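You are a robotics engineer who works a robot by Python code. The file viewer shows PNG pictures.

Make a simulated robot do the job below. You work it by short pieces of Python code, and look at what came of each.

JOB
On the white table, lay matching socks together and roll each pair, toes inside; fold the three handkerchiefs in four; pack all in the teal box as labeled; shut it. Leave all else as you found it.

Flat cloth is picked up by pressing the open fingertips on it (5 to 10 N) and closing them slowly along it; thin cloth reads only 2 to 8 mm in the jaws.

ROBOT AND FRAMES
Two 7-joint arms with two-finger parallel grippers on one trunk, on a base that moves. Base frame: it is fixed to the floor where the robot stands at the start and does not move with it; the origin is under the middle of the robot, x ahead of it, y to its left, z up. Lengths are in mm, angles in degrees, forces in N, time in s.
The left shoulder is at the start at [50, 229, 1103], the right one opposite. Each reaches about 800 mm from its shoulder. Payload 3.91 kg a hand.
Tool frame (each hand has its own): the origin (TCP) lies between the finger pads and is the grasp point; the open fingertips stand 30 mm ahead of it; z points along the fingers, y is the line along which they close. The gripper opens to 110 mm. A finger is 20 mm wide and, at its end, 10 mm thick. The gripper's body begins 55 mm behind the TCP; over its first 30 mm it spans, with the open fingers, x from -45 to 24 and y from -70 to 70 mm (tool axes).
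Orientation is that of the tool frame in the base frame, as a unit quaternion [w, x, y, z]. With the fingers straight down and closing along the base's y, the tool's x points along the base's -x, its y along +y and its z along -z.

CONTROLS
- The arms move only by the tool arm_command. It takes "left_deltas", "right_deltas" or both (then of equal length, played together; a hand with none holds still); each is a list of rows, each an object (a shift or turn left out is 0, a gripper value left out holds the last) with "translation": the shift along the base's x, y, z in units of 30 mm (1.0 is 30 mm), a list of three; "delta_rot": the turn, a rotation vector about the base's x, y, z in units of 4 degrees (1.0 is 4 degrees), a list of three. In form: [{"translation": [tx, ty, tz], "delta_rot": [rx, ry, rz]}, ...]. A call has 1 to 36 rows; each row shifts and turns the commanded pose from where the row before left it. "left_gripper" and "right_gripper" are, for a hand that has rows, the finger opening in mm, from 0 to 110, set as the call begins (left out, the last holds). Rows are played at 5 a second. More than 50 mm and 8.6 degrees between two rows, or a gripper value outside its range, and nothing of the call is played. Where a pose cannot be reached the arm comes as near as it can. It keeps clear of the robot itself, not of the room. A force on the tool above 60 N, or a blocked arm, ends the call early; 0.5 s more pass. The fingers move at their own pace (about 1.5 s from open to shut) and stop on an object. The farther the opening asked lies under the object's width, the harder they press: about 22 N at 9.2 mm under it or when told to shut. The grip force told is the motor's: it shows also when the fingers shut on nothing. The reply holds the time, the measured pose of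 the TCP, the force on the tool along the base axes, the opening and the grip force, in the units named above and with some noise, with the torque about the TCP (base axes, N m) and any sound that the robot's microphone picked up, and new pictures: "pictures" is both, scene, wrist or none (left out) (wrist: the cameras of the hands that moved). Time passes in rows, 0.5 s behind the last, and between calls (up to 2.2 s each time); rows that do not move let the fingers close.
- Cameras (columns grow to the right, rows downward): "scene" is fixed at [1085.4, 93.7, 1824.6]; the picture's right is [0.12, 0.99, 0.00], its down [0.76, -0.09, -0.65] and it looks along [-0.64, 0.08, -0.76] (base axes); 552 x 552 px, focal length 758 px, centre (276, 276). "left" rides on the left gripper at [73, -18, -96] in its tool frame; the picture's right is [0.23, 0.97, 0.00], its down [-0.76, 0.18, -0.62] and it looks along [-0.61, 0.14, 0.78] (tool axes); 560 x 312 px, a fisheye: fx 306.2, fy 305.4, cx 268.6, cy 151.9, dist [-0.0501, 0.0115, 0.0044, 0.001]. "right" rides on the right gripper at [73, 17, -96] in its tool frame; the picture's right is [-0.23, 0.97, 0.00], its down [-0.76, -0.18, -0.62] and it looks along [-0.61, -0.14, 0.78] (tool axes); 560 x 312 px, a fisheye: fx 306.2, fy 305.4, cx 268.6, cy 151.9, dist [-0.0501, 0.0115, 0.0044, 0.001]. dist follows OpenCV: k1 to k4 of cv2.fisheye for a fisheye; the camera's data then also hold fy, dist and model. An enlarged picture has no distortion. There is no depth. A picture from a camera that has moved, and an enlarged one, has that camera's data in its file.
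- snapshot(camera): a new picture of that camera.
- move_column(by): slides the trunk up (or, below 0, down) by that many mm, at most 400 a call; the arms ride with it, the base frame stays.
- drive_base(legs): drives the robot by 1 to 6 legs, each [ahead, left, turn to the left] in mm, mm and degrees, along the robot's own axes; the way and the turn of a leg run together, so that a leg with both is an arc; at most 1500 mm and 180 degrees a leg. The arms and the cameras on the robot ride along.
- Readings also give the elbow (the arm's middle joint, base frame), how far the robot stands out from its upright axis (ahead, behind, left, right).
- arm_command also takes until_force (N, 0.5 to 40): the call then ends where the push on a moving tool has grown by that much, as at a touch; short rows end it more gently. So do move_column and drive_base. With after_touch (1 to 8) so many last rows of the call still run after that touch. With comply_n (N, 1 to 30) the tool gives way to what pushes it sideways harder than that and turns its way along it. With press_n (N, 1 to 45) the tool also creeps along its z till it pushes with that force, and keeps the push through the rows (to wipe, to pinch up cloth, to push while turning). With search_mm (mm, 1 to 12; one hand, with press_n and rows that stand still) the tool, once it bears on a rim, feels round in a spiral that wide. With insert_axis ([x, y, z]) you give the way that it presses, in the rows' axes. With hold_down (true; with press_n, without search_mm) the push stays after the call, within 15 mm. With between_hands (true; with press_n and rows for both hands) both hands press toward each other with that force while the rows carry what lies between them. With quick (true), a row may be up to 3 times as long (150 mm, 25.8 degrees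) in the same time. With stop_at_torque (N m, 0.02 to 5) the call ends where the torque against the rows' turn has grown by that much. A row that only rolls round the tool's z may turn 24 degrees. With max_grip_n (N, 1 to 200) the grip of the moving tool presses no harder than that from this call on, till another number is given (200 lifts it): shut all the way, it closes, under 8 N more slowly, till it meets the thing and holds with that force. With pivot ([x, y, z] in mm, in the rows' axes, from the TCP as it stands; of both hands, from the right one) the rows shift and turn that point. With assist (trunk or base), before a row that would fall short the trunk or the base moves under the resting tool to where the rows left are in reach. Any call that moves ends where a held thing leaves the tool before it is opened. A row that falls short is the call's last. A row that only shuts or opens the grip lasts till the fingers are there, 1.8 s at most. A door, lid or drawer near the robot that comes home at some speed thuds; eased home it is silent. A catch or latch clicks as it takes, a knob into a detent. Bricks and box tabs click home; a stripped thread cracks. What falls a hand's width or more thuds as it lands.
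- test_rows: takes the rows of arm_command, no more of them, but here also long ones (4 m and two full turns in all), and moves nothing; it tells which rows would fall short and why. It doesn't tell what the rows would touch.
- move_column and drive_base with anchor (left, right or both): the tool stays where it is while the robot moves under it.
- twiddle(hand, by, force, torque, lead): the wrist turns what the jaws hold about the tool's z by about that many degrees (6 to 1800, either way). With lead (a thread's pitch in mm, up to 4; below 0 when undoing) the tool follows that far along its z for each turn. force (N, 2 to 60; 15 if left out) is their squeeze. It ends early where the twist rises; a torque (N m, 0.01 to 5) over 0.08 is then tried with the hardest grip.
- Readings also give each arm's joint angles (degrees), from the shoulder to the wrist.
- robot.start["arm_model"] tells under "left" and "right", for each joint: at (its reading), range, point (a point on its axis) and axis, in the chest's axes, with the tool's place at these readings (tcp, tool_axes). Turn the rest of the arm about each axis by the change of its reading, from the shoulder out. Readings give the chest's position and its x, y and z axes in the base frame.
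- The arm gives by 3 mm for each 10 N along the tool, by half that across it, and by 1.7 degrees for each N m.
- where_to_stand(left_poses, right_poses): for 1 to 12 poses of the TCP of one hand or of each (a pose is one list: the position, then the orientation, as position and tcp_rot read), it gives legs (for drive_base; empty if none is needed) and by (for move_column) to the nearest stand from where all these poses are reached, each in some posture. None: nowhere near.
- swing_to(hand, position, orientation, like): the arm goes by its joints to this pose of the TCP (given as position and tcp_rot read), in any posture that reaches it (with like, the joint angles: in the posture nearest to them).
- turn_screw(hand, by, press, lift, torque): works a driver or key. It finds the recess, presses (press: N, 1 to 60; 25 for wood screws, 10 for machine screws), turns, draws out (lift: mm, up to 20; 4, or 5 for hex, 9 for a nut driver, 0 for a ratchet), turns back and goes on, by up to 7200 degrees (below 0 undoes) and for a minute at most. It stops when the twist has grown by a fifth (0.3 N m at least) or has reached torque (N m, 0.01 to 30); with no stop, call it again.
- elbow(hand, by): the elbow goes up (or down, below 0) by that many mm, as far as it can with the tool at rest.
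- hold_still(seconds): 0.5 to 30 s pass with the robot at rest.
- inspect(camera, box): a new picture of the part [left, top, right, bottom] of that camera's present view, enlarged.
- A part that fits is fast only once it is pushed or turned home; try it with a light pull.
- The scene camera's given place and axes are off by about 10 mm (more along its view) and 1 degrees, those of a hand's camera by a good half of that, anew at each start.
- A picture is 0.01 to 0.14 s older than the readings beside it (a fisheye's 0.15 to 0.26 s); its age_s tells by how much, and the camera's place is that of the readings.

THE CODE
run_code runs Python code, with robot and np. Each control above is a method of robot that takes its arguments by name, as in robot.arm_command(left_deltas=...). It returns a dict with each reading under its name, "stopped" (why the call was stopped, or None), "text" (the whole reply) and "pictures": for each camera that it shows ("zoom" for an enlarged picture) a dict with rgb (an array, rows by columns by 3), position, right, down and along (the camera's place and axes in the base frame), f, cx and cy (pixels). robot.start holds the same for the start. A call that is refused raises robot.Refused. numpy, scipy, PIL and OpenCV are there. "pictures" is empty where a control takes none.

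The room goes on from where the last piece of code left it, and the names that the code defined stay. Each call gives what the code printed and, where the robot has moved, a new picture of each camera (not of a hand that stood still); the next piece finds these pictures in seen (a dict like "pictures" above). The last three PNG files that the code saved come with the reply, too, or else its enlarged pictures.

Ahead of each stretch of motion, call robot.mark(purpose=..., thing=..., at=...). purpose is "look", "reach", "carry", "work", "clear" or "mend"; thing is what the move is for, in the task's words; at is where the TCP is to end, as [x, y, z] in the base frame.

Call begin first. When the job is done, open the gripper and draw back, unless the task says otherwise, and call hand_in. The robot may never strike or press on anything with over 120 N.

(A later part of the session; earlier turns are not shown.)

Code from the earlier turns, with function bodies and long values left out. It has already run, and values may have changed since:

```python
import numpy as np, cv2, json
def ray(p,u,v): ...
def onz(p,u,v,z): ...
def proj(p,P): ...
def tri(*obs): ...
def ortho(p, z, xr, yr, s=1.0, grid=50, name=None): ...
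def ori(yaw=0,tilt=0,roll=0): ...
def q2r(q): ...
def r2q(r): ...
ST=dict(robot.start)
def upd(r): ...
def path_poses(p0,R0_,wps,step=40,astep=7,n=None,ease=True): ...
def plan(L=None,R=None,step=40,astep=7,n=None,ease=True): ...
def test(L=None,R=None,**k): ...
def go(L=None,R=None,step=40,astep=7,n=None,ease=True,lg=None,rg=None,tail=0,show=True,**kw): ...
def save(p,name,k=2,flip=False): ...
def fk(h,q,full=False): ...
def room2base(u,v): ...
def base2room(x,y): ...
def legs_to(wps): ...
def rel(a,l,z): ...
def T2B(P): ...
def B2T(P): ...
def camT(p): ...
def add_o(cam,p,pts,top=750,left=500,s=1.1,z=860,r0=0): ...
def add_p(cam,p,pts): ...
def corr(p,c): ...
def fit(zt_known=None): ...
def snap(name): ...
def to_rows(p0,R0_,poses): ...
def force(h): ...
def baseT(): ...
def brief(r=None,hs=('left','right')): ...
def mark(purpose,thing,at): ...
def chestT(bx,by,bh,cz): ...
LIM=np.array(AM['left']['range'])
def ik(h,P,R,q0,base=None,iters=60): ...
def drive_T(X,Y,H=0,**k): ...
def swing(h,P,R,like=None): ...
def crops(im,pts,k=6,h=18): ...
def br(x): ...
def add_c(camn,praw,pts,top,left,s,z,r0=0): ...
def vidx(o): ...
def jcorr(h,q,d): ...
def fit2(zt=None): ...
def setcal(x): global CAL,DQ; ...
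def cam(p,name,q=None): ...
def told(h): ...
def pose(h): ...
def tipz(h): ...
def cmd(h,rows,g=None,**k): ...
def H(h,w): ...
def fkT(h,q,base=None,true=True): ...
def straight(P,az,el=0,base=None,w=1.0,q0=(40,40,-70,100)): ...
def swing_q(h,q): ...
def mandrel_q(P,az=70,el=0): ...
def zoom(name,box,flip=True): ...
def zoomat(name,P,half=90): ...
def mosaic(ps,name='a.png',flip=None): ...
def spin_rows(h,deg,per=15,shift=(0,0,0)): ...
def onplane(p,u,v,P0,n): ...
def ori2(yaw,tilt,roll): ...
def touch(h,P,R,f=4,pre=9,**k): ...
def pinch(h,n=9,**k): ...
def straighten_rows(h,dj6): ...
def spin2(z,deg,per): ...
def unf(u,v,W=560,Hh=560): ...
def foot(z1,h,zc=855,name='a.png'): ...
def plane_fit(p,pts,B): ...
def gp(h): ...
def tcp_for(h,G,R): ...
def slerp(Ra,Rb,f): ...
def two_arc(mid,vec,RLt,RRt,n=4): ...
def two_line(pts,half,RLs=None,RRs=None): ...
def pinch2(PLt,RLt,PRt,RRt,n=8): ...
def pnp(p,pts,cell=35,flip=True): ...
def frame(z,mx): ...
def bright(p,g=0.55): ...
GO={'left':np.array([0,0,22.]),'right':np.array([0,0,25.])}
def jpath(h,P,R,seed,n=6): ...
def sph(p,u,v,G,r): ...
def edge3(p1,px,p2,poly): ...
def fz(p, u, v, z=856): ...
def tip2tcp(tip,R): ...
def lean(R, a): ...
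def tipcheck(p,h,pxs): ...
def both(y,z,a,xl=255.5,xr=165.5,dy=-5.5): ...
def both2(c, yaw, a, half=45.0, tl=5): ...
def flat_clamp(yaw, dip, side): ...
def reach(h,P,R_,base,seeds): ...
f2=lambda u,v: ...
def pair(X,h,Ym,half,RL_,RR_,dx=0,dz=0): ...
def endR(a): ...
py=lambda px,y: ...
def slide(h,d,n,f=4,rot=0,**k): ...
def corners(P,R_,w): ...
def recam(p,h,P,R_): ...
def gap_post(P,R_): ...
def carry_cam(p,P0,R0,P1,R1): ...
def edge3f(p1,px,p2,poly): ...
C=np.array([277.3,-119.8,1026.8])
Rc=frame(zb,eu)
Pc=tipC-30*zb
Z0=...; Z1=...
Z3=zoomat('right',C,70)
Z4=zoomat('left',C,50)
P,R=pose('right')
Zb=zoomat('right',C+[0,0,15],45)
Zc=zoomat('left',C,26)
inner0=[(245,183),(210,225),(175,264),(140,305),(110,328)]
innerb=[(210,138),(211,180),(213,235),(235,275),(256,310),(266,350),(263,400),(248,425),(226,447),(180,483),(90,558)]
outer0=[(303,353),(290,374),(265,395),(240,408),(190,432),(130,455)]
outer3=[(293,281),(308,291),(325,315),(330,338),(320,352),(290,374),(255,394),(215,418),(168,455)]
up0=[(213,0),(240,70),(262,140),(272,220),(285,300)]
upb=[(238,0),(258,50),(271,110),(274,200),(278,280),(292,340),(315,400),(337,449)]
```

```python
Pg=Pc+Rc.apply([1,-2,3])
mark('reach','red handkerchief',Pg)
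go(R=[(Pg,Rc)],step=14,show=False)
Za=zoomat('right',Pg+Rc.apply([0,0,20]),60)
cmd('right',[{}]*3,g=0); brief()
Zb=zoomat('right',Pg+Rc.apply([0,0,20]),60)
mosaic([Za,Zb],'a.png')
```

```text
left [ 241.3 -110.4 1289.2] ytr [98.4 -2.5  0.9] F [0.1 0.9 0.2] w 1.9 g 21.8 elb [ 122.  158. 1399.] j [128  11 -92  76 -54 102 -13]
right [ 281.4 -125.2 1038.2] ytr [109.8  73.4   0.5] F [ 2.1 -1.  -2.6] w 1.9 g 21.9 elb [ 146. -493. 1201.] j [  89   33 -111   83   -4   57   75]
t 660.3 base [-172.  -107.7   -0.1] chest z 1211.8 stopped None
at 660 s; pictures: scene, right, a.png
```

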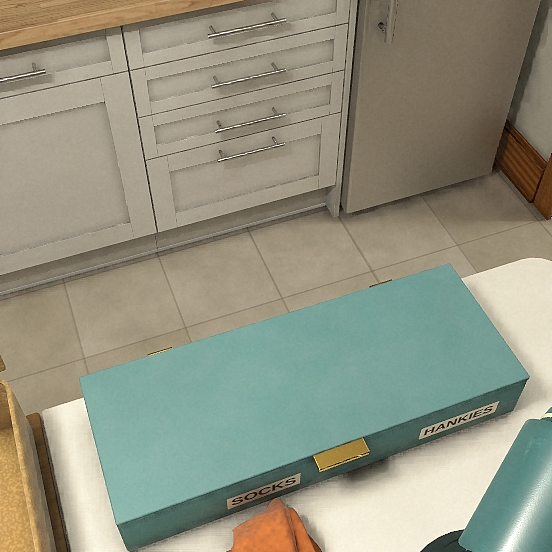

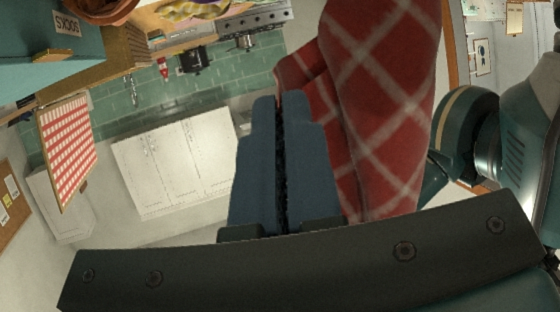

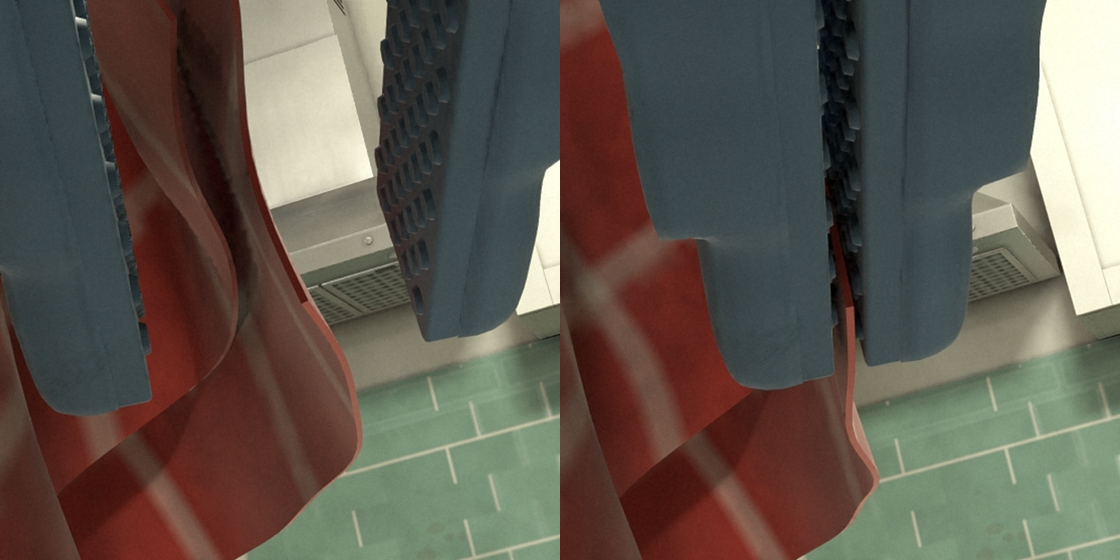

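```python
print(gp('left'),gp('right'),np.linalg.norm(gp('left')-gp('right')))
RLl,RRl=ori(90,-45),ori(90,0)
Lw,Rw=two_arc((150,-333,1175),(0,228,0),RLl,RRl,n=5)
for a,b in zip(Lw,Rw): print(a[0].round(),b[0].round())
r=test(L=Lw,R=Rw)
qL=np.array(ST['left_joint angles']); qR=np.array(ST['right_joint angles'])
seq=list(zip(Lw,Rw))+[pair(X,h,-333,116,RLl,RRl) for X,h in ((175,252),(285,191),(395,112))]
for a,b in seq:
    qL,e1,el=ik('left',a[0],a[1],qL); qR,e2,er=ik('right',b[0],b[1],qR)
    print(np.round(qL).astype(int),round(e1,1),el.round(),'|',np.round(qR).astype(int),round(e2,1),er.round())
print(LIM.T)
```

```text
[ 241.1 -111.4 1267.3] [ 274.1 -105.4 1031.9] 237.75742154218108
[ 220. -123. 1290.] [ 258. -197. 1052.]
[ 201. -128. 1278.] [ 232. -276. 1078.]
[ 184. -137. 1249.] [ 205. -350. 1120.]
[ 167. -163. 1215.] [ 177. -405. 1163.]
[ 150. -203. 1191.] [ 150. -447. 1197.]
14 rows: every row is in reach
[126  16 -87  84 -53  94  -9] 0.0 [ 125.  185. 1389.] | [ 105   45 -122   97  -15   54   86] 0.0 [ 104. -543. 1261.]
[123  21 -84  94 -54  85  -6] 0.0 [ 126.  215. 1373.] | [ 124   55 -134  107  -28   58  100] 0.0 [  44. -581. 1307.]
[118  26 -83 105 -57  73  -3] 0.1 [ 130.  241. 1349.] | [ 143   63 -140  113  -42   71  114] 0.0 [ -20. -608. 1323.]
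[113  28 -85 113 -64  60   0] 0.1 [ 139.  246. 1327.] | [ 158   68 -142  116  -53   87  124] 0.0 [ -61. -621. 1322.]
[110  25 -87 118 -73  46   5] 0.2 [ 151.  231. 1311.] | [ 168   70 -142  119  -61  101  131] 0.2 [ -83. -625. 1321.]
[103  25 -94 117 -80  41   2] 0.1 [ 161.  233. 1275.] | [ 160   71 -147  121  -69   90  130] 0.3 [ -68. -626. 1311.]
[ 91  21 -94  93 -72  44 -26] 0.0 [ 175.  212. 1215.] | [ 137   52 -147   99  -65   71  119] 0.0 [  26. -573. 1348.]
[ 79   8 -89  56 -63  53 -56] 0.0 [ 183.  143. 1153.] | [ 114   34 -146   67  -51   63  104] 0.1 [ 126. -499. 1303.]
[[ -66.  -23. -147.    2. -164. -115. -172.]
 [ 170.  147.  147.  144.  164.  115.  172.]]
at 660 s; pictures: scene
```

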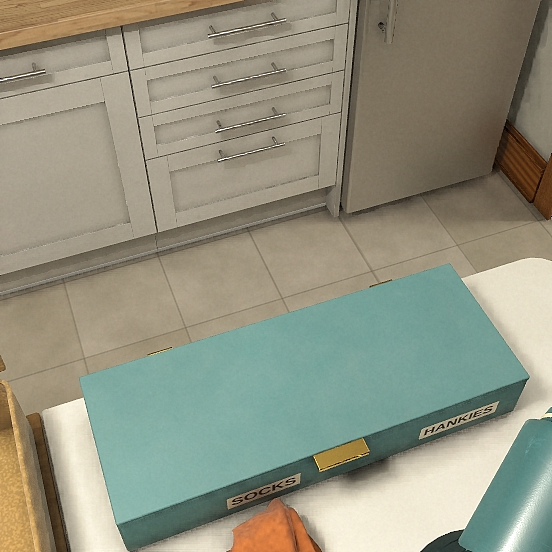

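```python
Lw,Rw=two_arc((165,-333,1172),(0,228,0),RLl,RRl,n=5)
r=test(L=Lw,R=Rw,step=28,astep=6)
if 'every row' in r['text']:
    mark('carry','red handkerchief',Rw[-1][0])
    go(Lw,Rw,step=28,astep=6,tail=2)
    print(gp('left'),gp('right'))
    save(snap('right'),'a.png',flip=True); save(snap('left'),'b.png',flip=True)
```

```text
17 rows: every row is in reach
left [ 166.  -203.6 1189.7] ytr [ 90.2 -45.1  -0.5] F [ 0.1 -1.1 -0.2] w 1.9 g 22.1 elb [ 149.  229. 1314.] j [111  24 -89 115 -71  46   2]
right [ 164.6 -448.1 1193.7] ytr [89.4 -0.9 -0.3] F [ 0.3  1.6 -0.3] w 1.9 g 21.5 elb [ -58. -629. 1299.] j [ 149   73 -122  118  -65  104  134]
t 664.3 base [-172.  -107.7   -0.1] chest z 1211.3 stopped None
[ 166.2 -219.2 1174.2] [ 164.7 -448.5 1171.7]
at 666 s; pictures: scene, right, left, a.png, b.png
```

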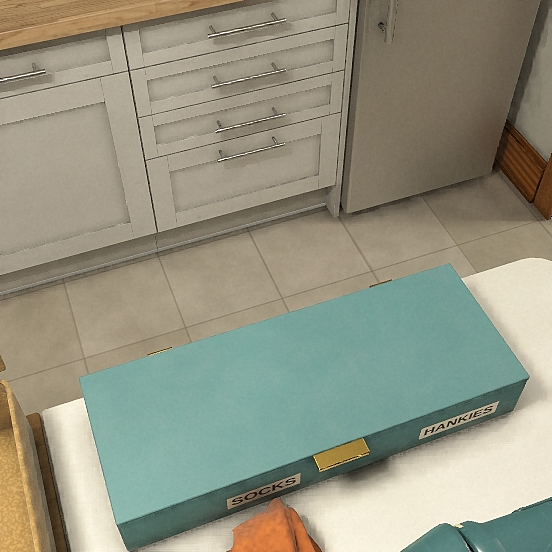

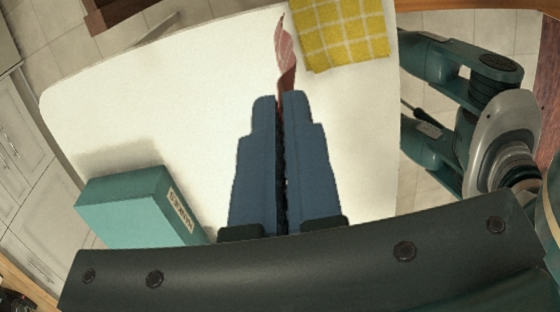

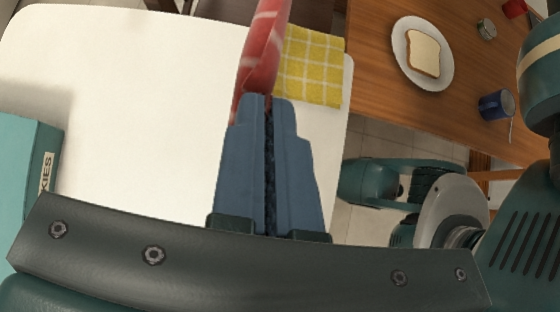

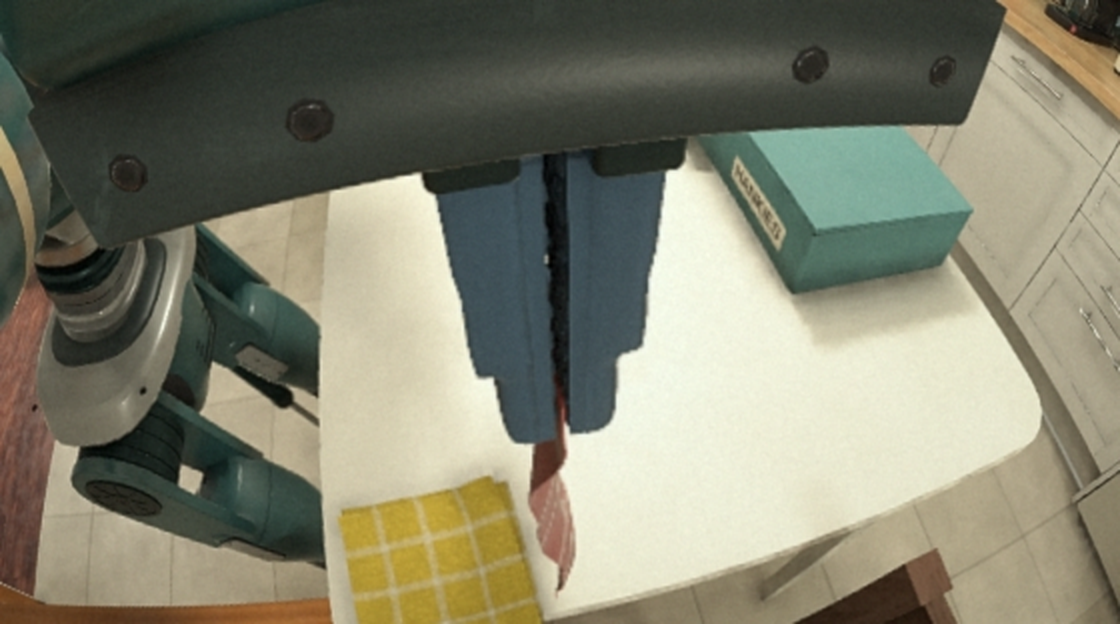

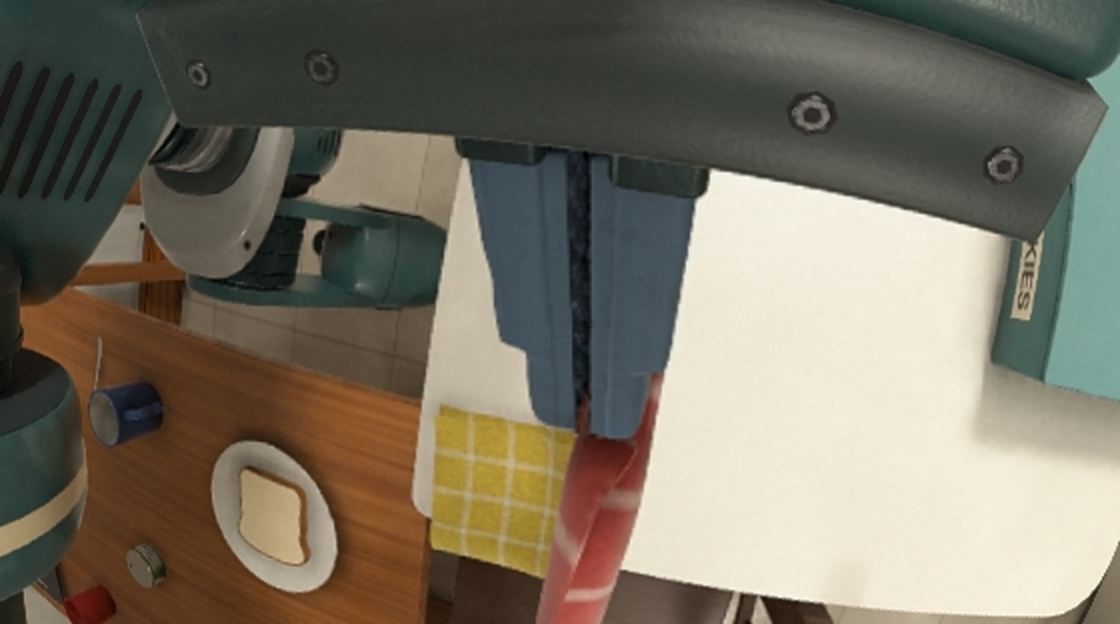

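```python
Za=cam(zoom('left',[190,0,330,140]),'left'); Zb=cam(zoom('right',[215,0,355,140]),'right')
mosaic([Za,Zb],'a.png')
Zc=cam(zoom('left',[220,60,300,140]),'left'); Zd=cam(zoom('right',[245,0,335,90]),'right')
mosaic([Zc,Zd],'b.png')
```

```text
at 666 s; pictures: a.png, b.png
```

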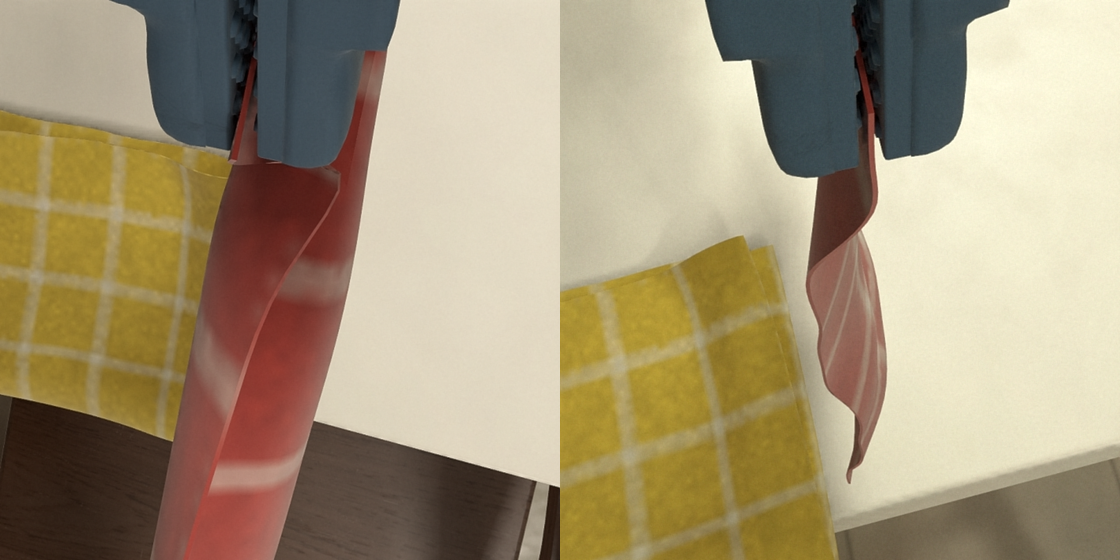

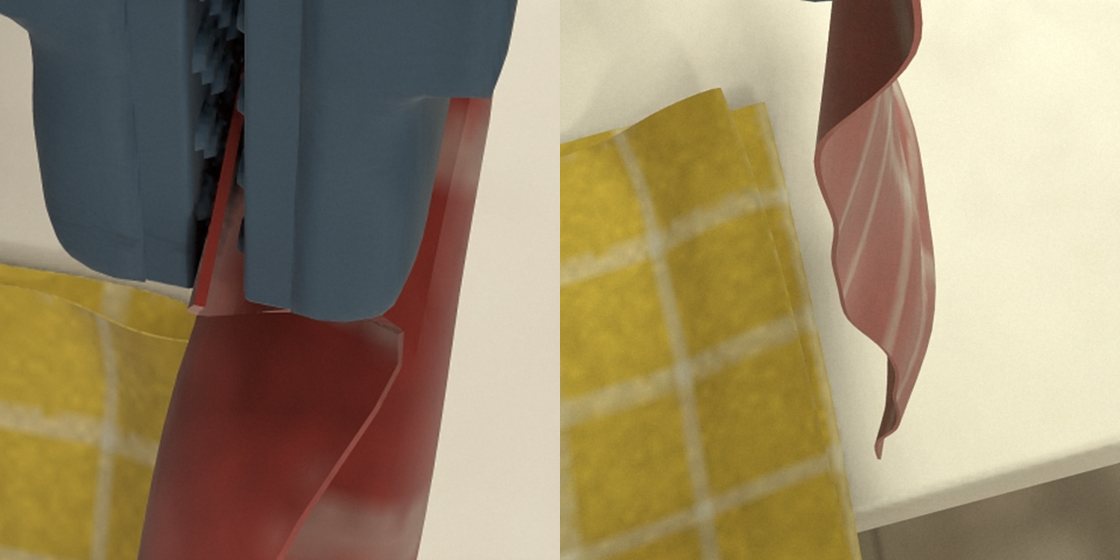

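```python
RLl=ori(90,-62)
a,b=pair(170,282,-332,116.5,RLl,RRl)
r=test(L=[a],R=[b],step=14,astep=4)
if 'every row' in r['text']:
    mark('work','red handkerchief',b[0])
    go([a],[b],step=14,astep=4,tail=3)
    print(gp('left'),gp('right'),np.linalg.norm(gp('left')-gp('right')))
    Za=cam(zoom('left',[190,0,330,140]),'left'); Zb=cam(zoom('right',[215,0,355,140]),'right')
    mosaic([Za,Zb],'a.png')
```

```text
6 rows: every row is in reach
left [ 171.  -194.9 1146.5] ytr [ 90.3 -61.8  -0.1] F [-0.  -0.6 -0.2] w 1.9 g 22.0 elb [ 147.  269. 1246.] j [ 98  32 -93 122 -83  27  -2]
right [ 169.8 -448.5 1159. ] ytr [89.9 -0.2 -0.1] F [0.1 0.9 0. ] w 1.9 g 21.9 elb [ -58. -633. 1285.] j [ 145   75 -124  120  -69  100  133]
t 667.4 base [-172.  -107.7   -0.1] chest z 1211.3 stopped None
[ 171.1 -214.3 1136.1] [ 169.9 -448.6 1137. ] 234.29982719167614
at 668 s; pictures: scene, right, left, a.png
```

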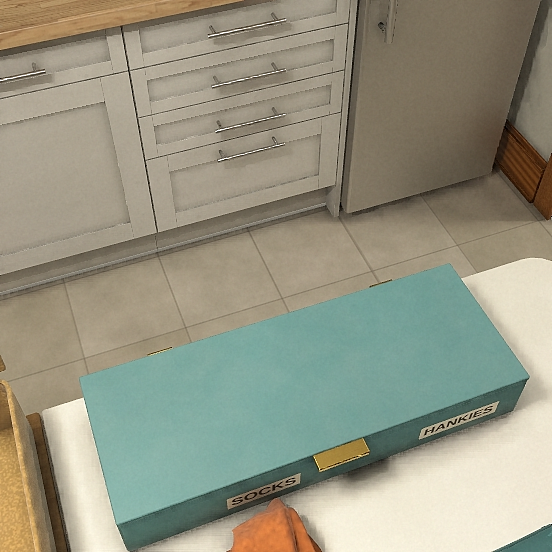

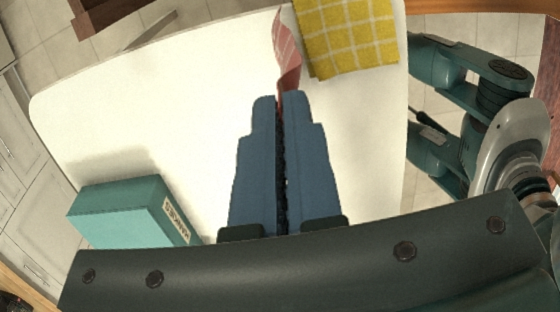

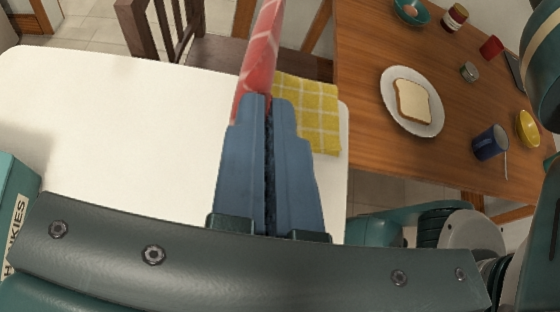

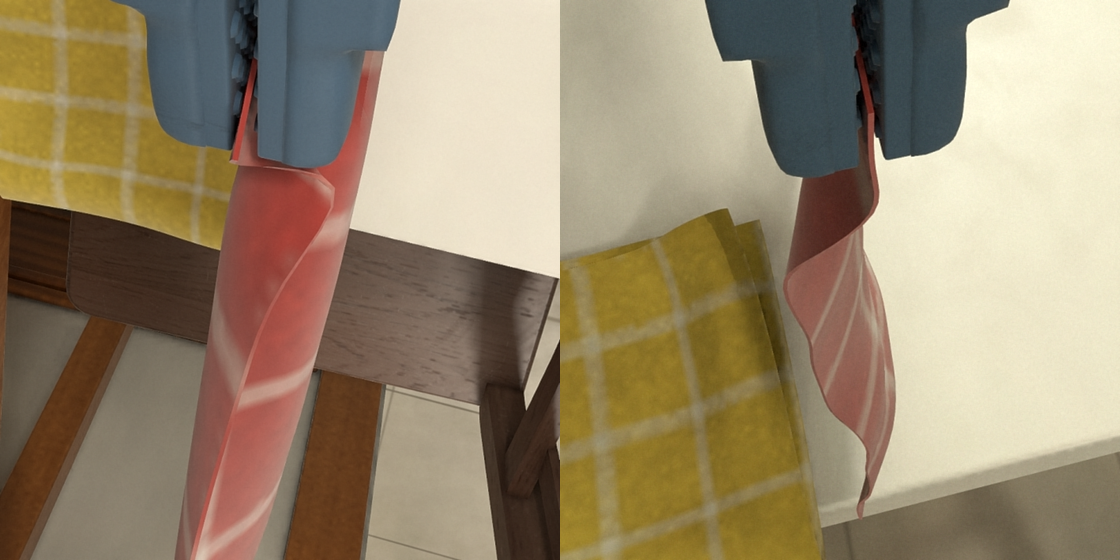

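```python
P,R=pose('left')
mark('work','red handkerchief',P+[0,10,0])
r=go(L=[(P+[0,12,0],R)],step=2,ease=False,until_force=1.6,show=False); brief()
print(gp('left'),gp('right'),np.linalg.norm(gp('left')-gp('right')))
Za=cam(zoom('left',[190,0,330,140]),'left'); Zb=cam(zoom('right',[215,0,355,140]),'right')
mosaic([Za,Zb],'a.png')
```

```text
left [ 171.4 -191.6 1146.9] ytr [ 90.  -61.9  -0.3] F [-0.  -1.4 -0.2] w 1.9 g 21.8 elb [ 145.  273. 1244.] j [ 97  33 -92 123 -83  27  -2]
right [ 169.5 -448.1 1158.8] ytr [89.9 -0.2 -0.1] F [ 0.1  1.7 -0.1] w 1.9 g 21.9 elb [ -58. -633. 1285.] j [ 145   75 -124  120  -69  100  133]
t 668.8 base [-172.  -107.7   -0.1] chest z 1211.3 stopped stopped in row 4 (left hand): the force on the tool changed by as much as was asked; the commanded pose now lies on the row's line, as far along as the tool got
[ 171.5 -211.  1136.5] [ 169.6 -448.2 1136.8] 237.21212468467317
at 669 s; pictures: scene, left, a.png
```

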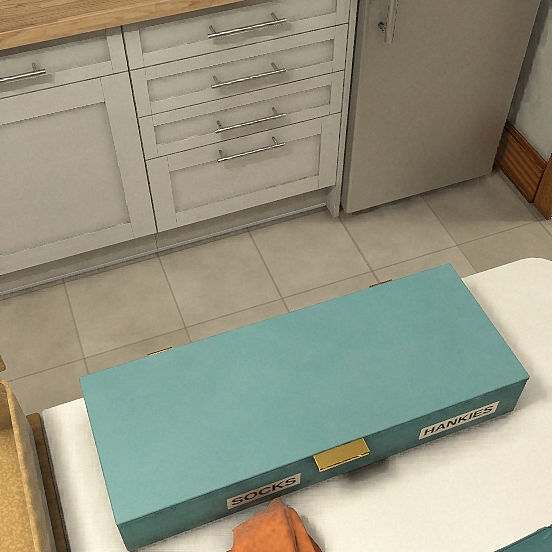

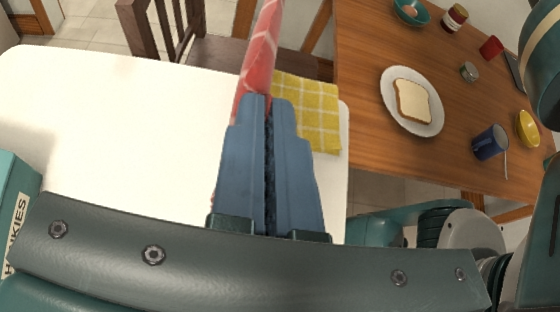

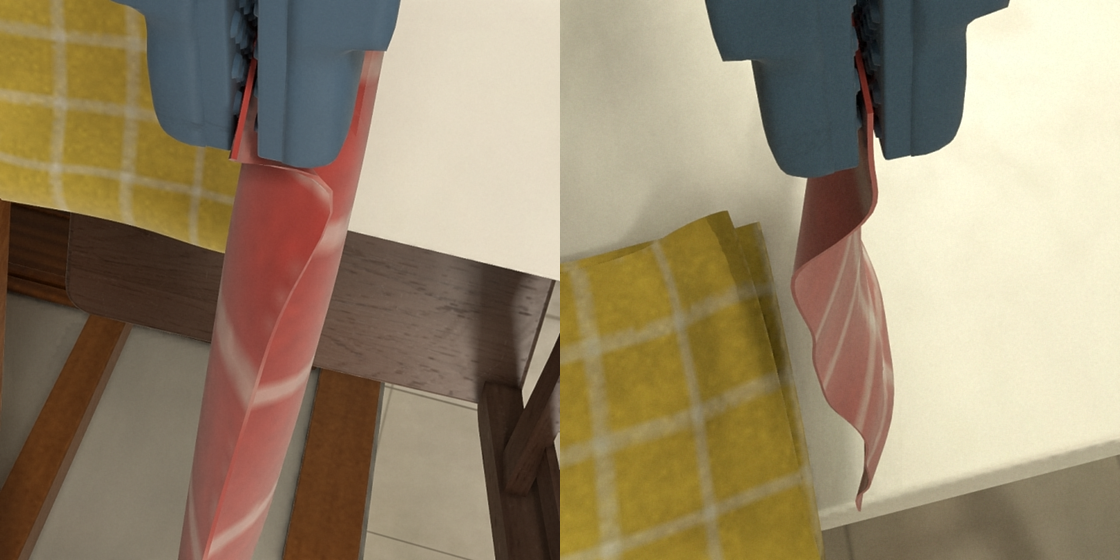

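```python
print('low corner',onz(Zb,*unf(300,511),885), onz(Zb,*unf(300,511),875))
path=[(178,254,-62),(220,234,-60),(285,191,-56),(350,145,-52),(392,114,-50)]
LL=[];RR=[]
for X,h,t in path:
    a,b=pair(X,h,-330,118,ori(90,t),RRl); LL.append(a); RR.append(b)
r=test(L=LL,R=RR,step=18,astep=4)
corners(*LL[-1],2); print(gap_post(*RR[-1]))
```

```text
low corner [ 163.3 -447.9  885. ] [ 163.5 -445.9  875. ]
19 rows: every row is in reach
tip lowest [ 403. -212.  956.] X [381. 403.] Y [-225. -212.]
body lowest [ 322. -124.  984.] X [322. 462.] Y [-168. -124.]
cam lowest [ 402. -170. 1070.] X [347. 402.] Y [-201. -132.]
120.6
at 669 s; pictures: scene
```

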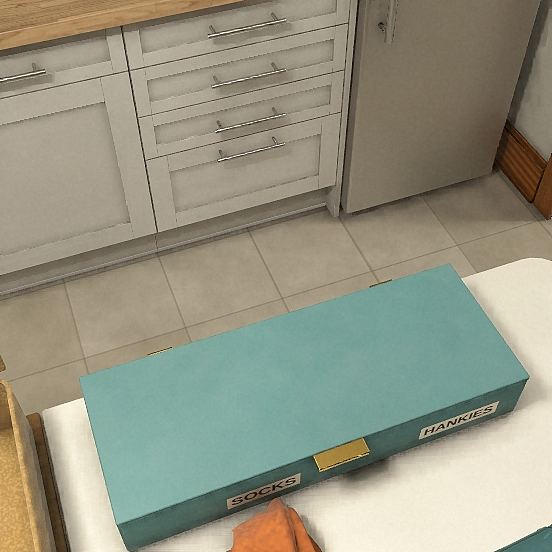

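```python
LL=[];RR=[]
for X,h,t in path:
    a,b=pair(X,h,-335,118,ori(90,t),RRl); LL.append(a); RR.append(b)
mark('work','red handkerchief',RR[-1][0])
go(LL,RR,step=18,astep=4,tail=1)
pR=snap('right'); pL=snap('left')
save(pR,'a.png',flip=True); save(pL,'b.png',flip=True)
```

```text
left [ 391.5 -198.6  979.5] ytr [ 90.2 -50.    0.3] F [ 0.1 -2.6  0.3] w 1.9 g 21.7 elb [ 177.  151. 1136.] j [ 75   9 -85  58 -63  52 -59]
right [ 391.2 -450.8  989.6] ytr [89.9  0.4  0.2] F [ 0.1  2.9 -0.4] w 1.9 g 22.4 elb [ 114. -533. 1259.] j [ 104   42 -122   68  -70   72  110]
t 672.9 base [-172.  -107.7   -0.1] chest z 1211.6 stopped None
at 673 s; pictures: scene, right, left, a.png, b.png
```

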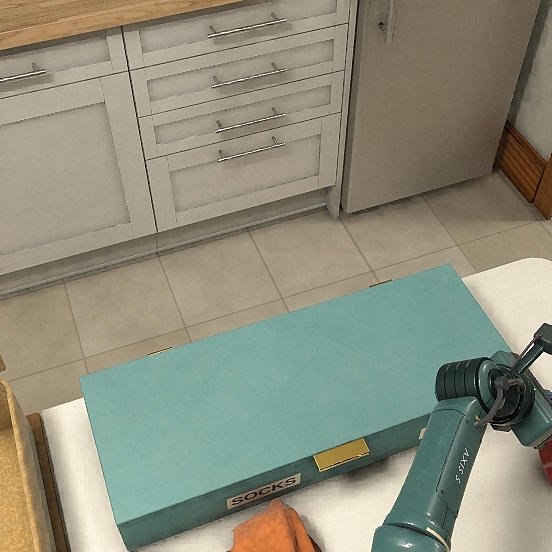

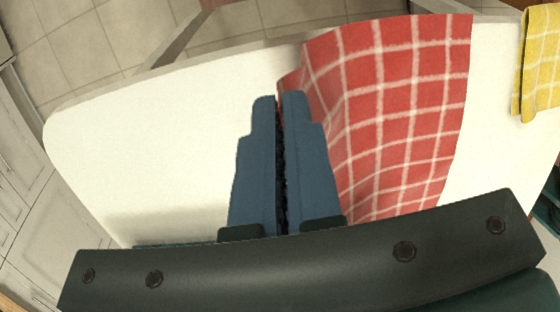

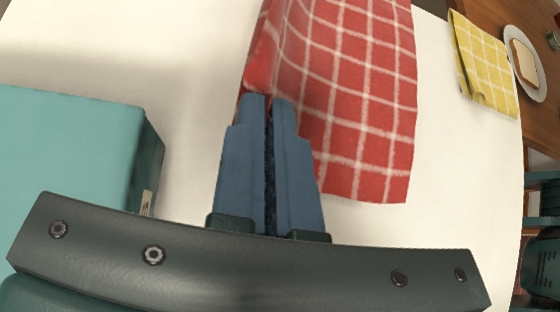

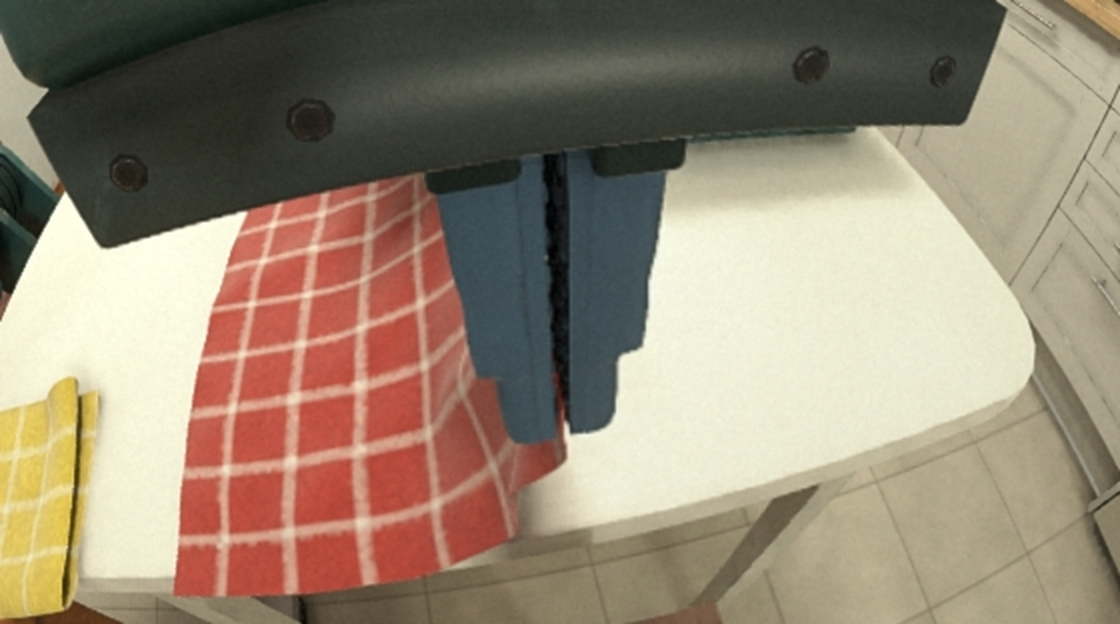

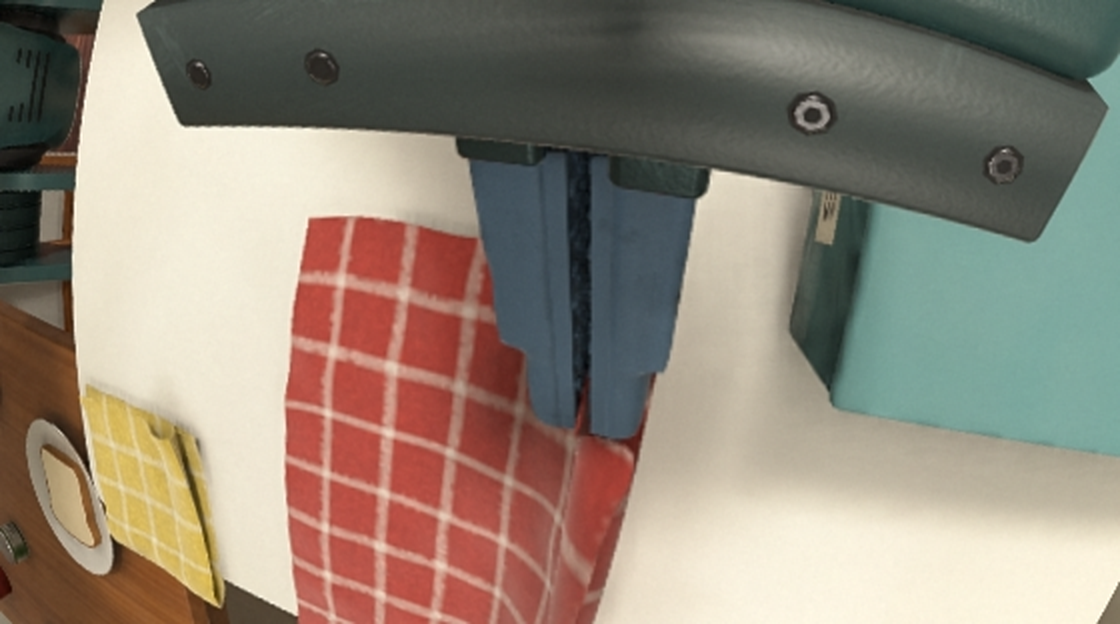

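```python
for u in [(174,596),(250,596),(370,584),(450,565),(190,415),(212,310),(245,212)]: print('R',u,fz(pR,*u).round())
for u in [(308,218),(400,222),(476,238),(292,310),(286,420),(298,620)]: print('L',u,fz(pL,*u).round())
print('table edge R',[fz(pR,*u,z=853).round() for u in [(100,578),(600,527),(800,476)]])
print('yellow',[fz(pR,*u,z=860).round() for u in [(98,392),(76,600)]])
print(gp('left'),gp('right'))
```

```text
R (174, 596) [ 215. -453.  856.]
R (250, 596) [ 256. -454.  856.]
R (370, 584) [ 311. -454.  856.]
R (450, 565) [ 345. -450.  856.]
R (190, 415) [ 217. -358.  856.]
R (212, 310) [ 220. -288.  856.]
R (245, 212) [ 228. -202.  856.]
L (308, 218) [ 231. -201.  856.]
L (400, 222) [ 282. -197.  856.]
L (476, 238) [ 319. -199.  856.]
L (292, 310) [ 225. -247.  856.]
L (286, 420) [ 221. -308.  856.]
L (298, 620) [ 215. -454.  856.]
table edge R [array([ 164., -442.,  853.]), array([ 406., -445.,  853.]), array([ 495., -447.,  853.])]
yellow [array([ 147., -335.,  860.]), array([ 154., -456.,  860.])]
[ 391.5 -215.4  965.4] [ 391.1 -450.7  967.6]
at 673 s; pictures: none, as the robot has not moved
```

```python
path=[(367,113,-332,1,-49,0,-4),(327,101,-331,3,-46,-2,-12),(289,69,-329,5,-43,-5,-21),(261,38,-328,6,-40,-8,-27)]
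LL=[];RR=[]
for X,h,Ym,dx,t,rl,rr in path:
    a,b=pair(X,h,Ym,117,ori(90,t,rl),ori(90,0,rr),dx=dx); LL.append(a); RR.append(b)
fa,fb=pair(242,21,-328,117,ori(90,-38,-8),ori(90,0,-28),dx=7)
r=test(L=LL+[fa],R=RR+[fb],step=16,astep=4)
corners(*fa,2); corners(*fb,2)
qL=np.array(ST['left_joint angles']); qR=np.array(ST['right_joint angles'])
for a,b in zip(LL+[fa],RR+[fb]):
    qL,e1,el=ik('left',a[0],a[1],qL); qR,e2,er=ik('right',b[0],b[1],qR)
    print(np.round(qL).astype(int),round(e1,1),el.round(),'|',np.round(qR).astype(int),round(e2,1),er.round())
```

```text
16 rows: every row is in reach
tip lowest [ 239. -209.  862.] X [239. 261.] Y [-225. -207.]
body lowest [ 169. -135.  901.] X [169. 308.] Y [-189. -123.]
cam lowest [ 191. -195.  978.] X [184. 245.] Y [-233. -160.]
tip lowest [ 229. -435.  864.] X [229. 248.] Y [-455. -435.]
body lowest [ 137. -400.  911.] X [137. 261.] Y [-469. -400.]
cam lowest [ 150. -495.  941.] X [126. 198.] Y [-543. -495.]
[ 76  14 -87  67 -65  48 -52] 0.0 [ 176.  174. 1140.] | [ 108   49 -125   82  -76   68  117] 0.1 [  86. -559. 1269.]
[ 79  18 -94  80 -73  40 -39] 0.3 [ 174.  195. 1153.] | [ 113   59 -129  101  -90   60  129] 0.0 [  40. -596. 1267.]
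[  82   19 -104   90  -86   32  -22] 0.0 [ 175.  202. 1164.] | [ 112   69 -134  116 -111   52  144] 0.0 [  -3. -621. 1245.]
[  84   17 -112   96 -104   27   -1] 0.0 [ 178.  194. 1172.] | [ 106   75 -136  123 -131   48  155] 0.3 [ -28. -633. 1224.]
[  83   16 -113   98 -112   28    6] 0.0 [ 178.  189. 1165.] | [ 102   77 -136  125 -139   47  160] 0.0 [ -40. -636. 1215.]
at 673 s; pictures: scene
```

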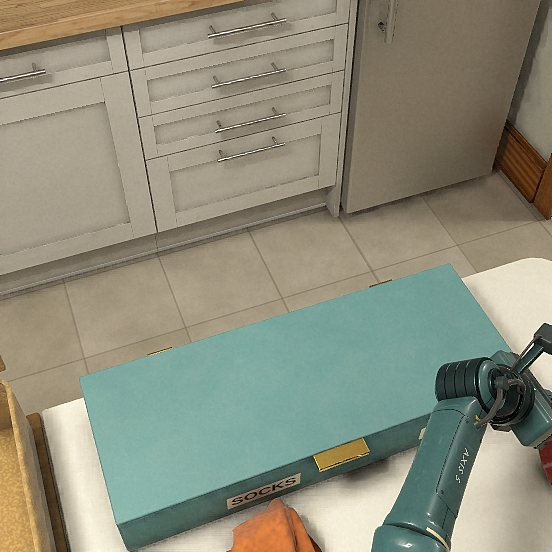

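```python
mark('work','red handkerchief',RR[-1][0])
go(LL,RR,step=16,astep=4,tail=1)
pR=snap('right'); pL=snap('left')
save(pR,'a.png',flip=True); save(pL,'b.png',flip=True)
print(gp('left'),gp('right'))
```

```text
left [ 263.2 -200.4  911.7] ytr [ 89.9 -40.   -7.7] F [-0.1 -3.7  0.2] w 1.9 g 22.3 elb [ 178.  189. 1173.] j [  84   16 -112   96 -103   28   -3]
right [ 248.4 -448.5  912.4] ytr [ 90.   -0.8 -27.3] F [ 0.9  4.  -0.4] w 1.9 g 21.4 elb [ -36. -636. 1204.] j [  92   77 -120  122 -131   50  152]
t 676.5 base [-172.  -107.7   -0.1] chest z 1210.5 stopped None
[ 266.1 -214.4  895. ] [ 258.5 -448.7  892.9]
at 676 s; pictures: scene, right, left, a.png, b.png
```

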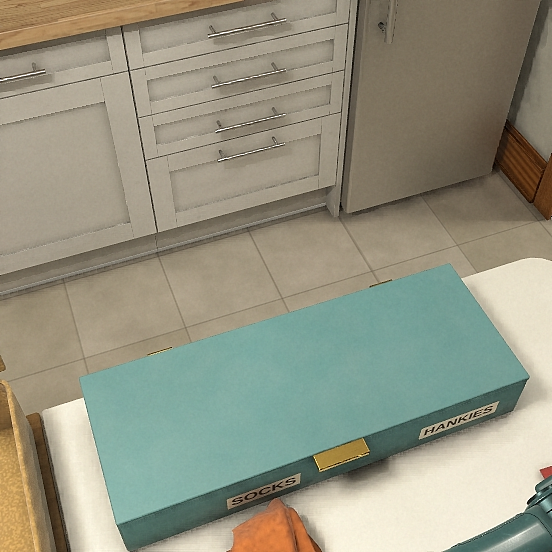

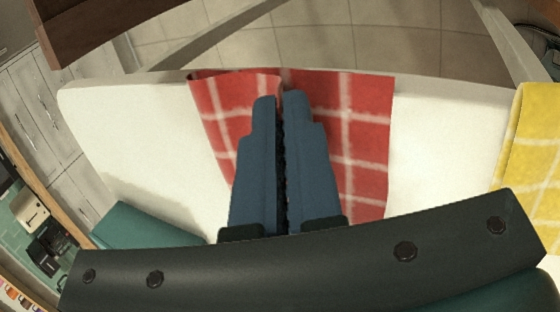

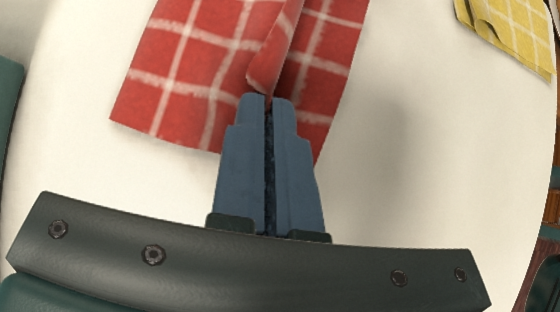

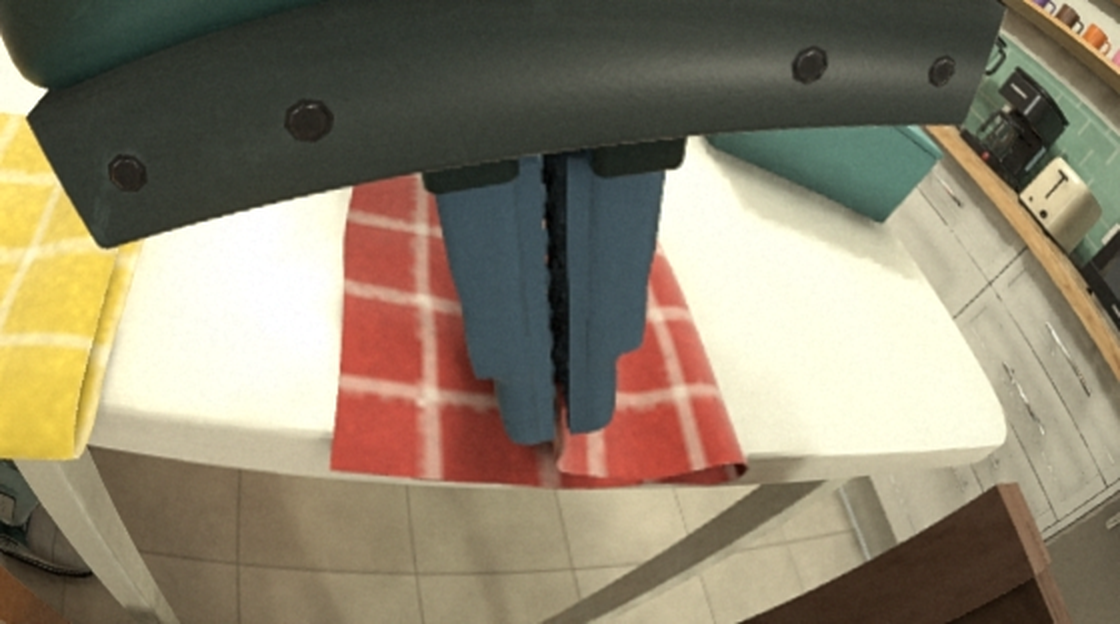

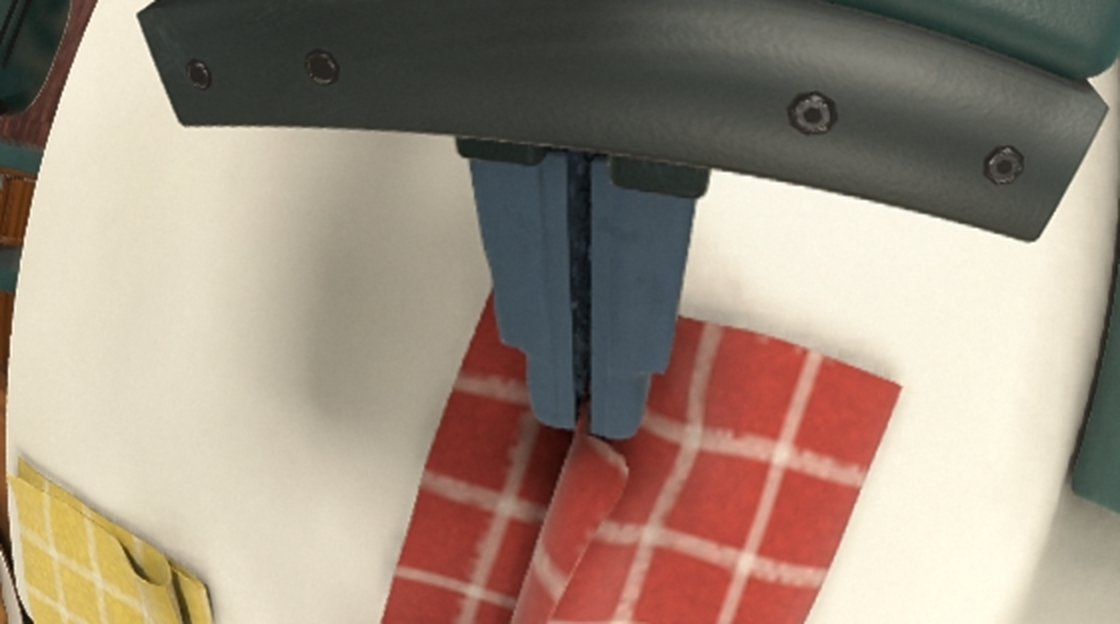

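```python
for u,z in [((331,468),856),((345,240),856),((747,468),860),((660,245),860),((560,487),856)]: print('R',u,fz(pR,*u,z=z).round())
for u,z in [((492,292),856),((383,620),856),((902,387),860),((803,620),860),((680,316),862)]: print('L',u,fz(pL,*u,z=z).round())
print('edge',[fz(pR,*u,z=853).round() for u in [(100,425),(320,432),(800,455)]])
Za=cam(zoom('left',[190,0,330,140]),'left'); Zb=cam(zoom('right',[180,20,320,160]),'right')
mosaic([Za,Zb],'a.png')
```

```text
R (331, 468) [ 212. -452.  856.]
R (345, 240) [ 215. -370.  856.]
R (747, 468) [ 349. -452.  860.]
R (660, 245) [ 352. -340.  860.]
R (560, 487) [ 276. -455.  856.]
L (492, 292) [ 230. -202.  856.]
L (383, 620) [ 218. -322.  856.]
L (902, 387) [ 359. -197.  860.]
L (803, 620) [ 354. -280.  860.]
L (680, 316) [ 284. -194.  862.]
edge [array([ 150., -447.,  853.]), array([ 210., -440.,  853.]), array([ 391., -443.,  853.])]
at 676 s; pictures: a.png
```

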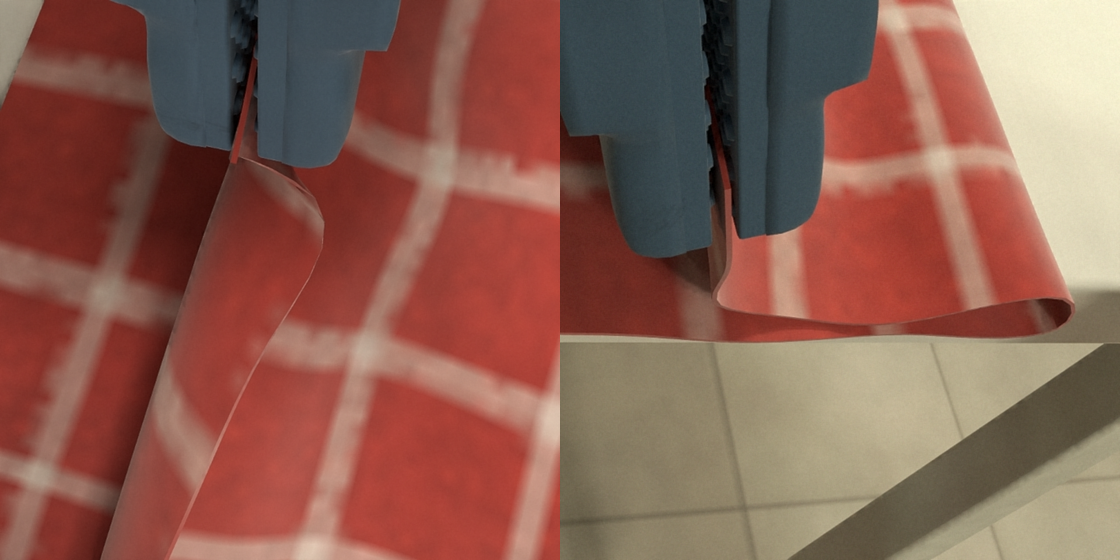

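```python
RLf,RRf=ori(90,-38,-9),ori(90,0,-28)
a=(tcp_for('left',[243,-216,877],RLf),RLf); b=(tcp_for('right',[230,-446,876],RRf),RRf)
mark('work','red handkerchief',b[0])
go([a],[b],step=9,astep=3,tail=1,show=False); print(gp('left'),gp('right'))
pR=snap('right'); pL=snap('left')
Za=cam(zoom('left',[170,0,370,200]),'left'); Zb=cam(zoom('right',[170,0,370,200]),'right')
mosaic([Za,Zb],'a.png'); brief()
```

```text
[ 242.3 -215.1  876.1] [ 229.7 -446.7  875.5]
left [ 238.9 -201.7  893.2] ytr [ 90.1 -37.8  -8.8] F [-0.1 -1.9  0.5] w 1.9 g 22.3 elb [ 176.  186. 1158.] j [  81   16 -112   99 -117   31   10]
right [ 219.4 -446.5  895. ] ytr [ 89.8  -0.3 -27.9] F [ 0.8  2.6 -0.3] w 1.9 g 22.1 elb [ -54. -640. 1198.] j [  88   80 -121  126 -139   49  156]
t 678.1 base [-172.  -107.7   -0.1] chest z 1210.6 stopped None
at 678 s; pictures: scene, right, left, a.png
```

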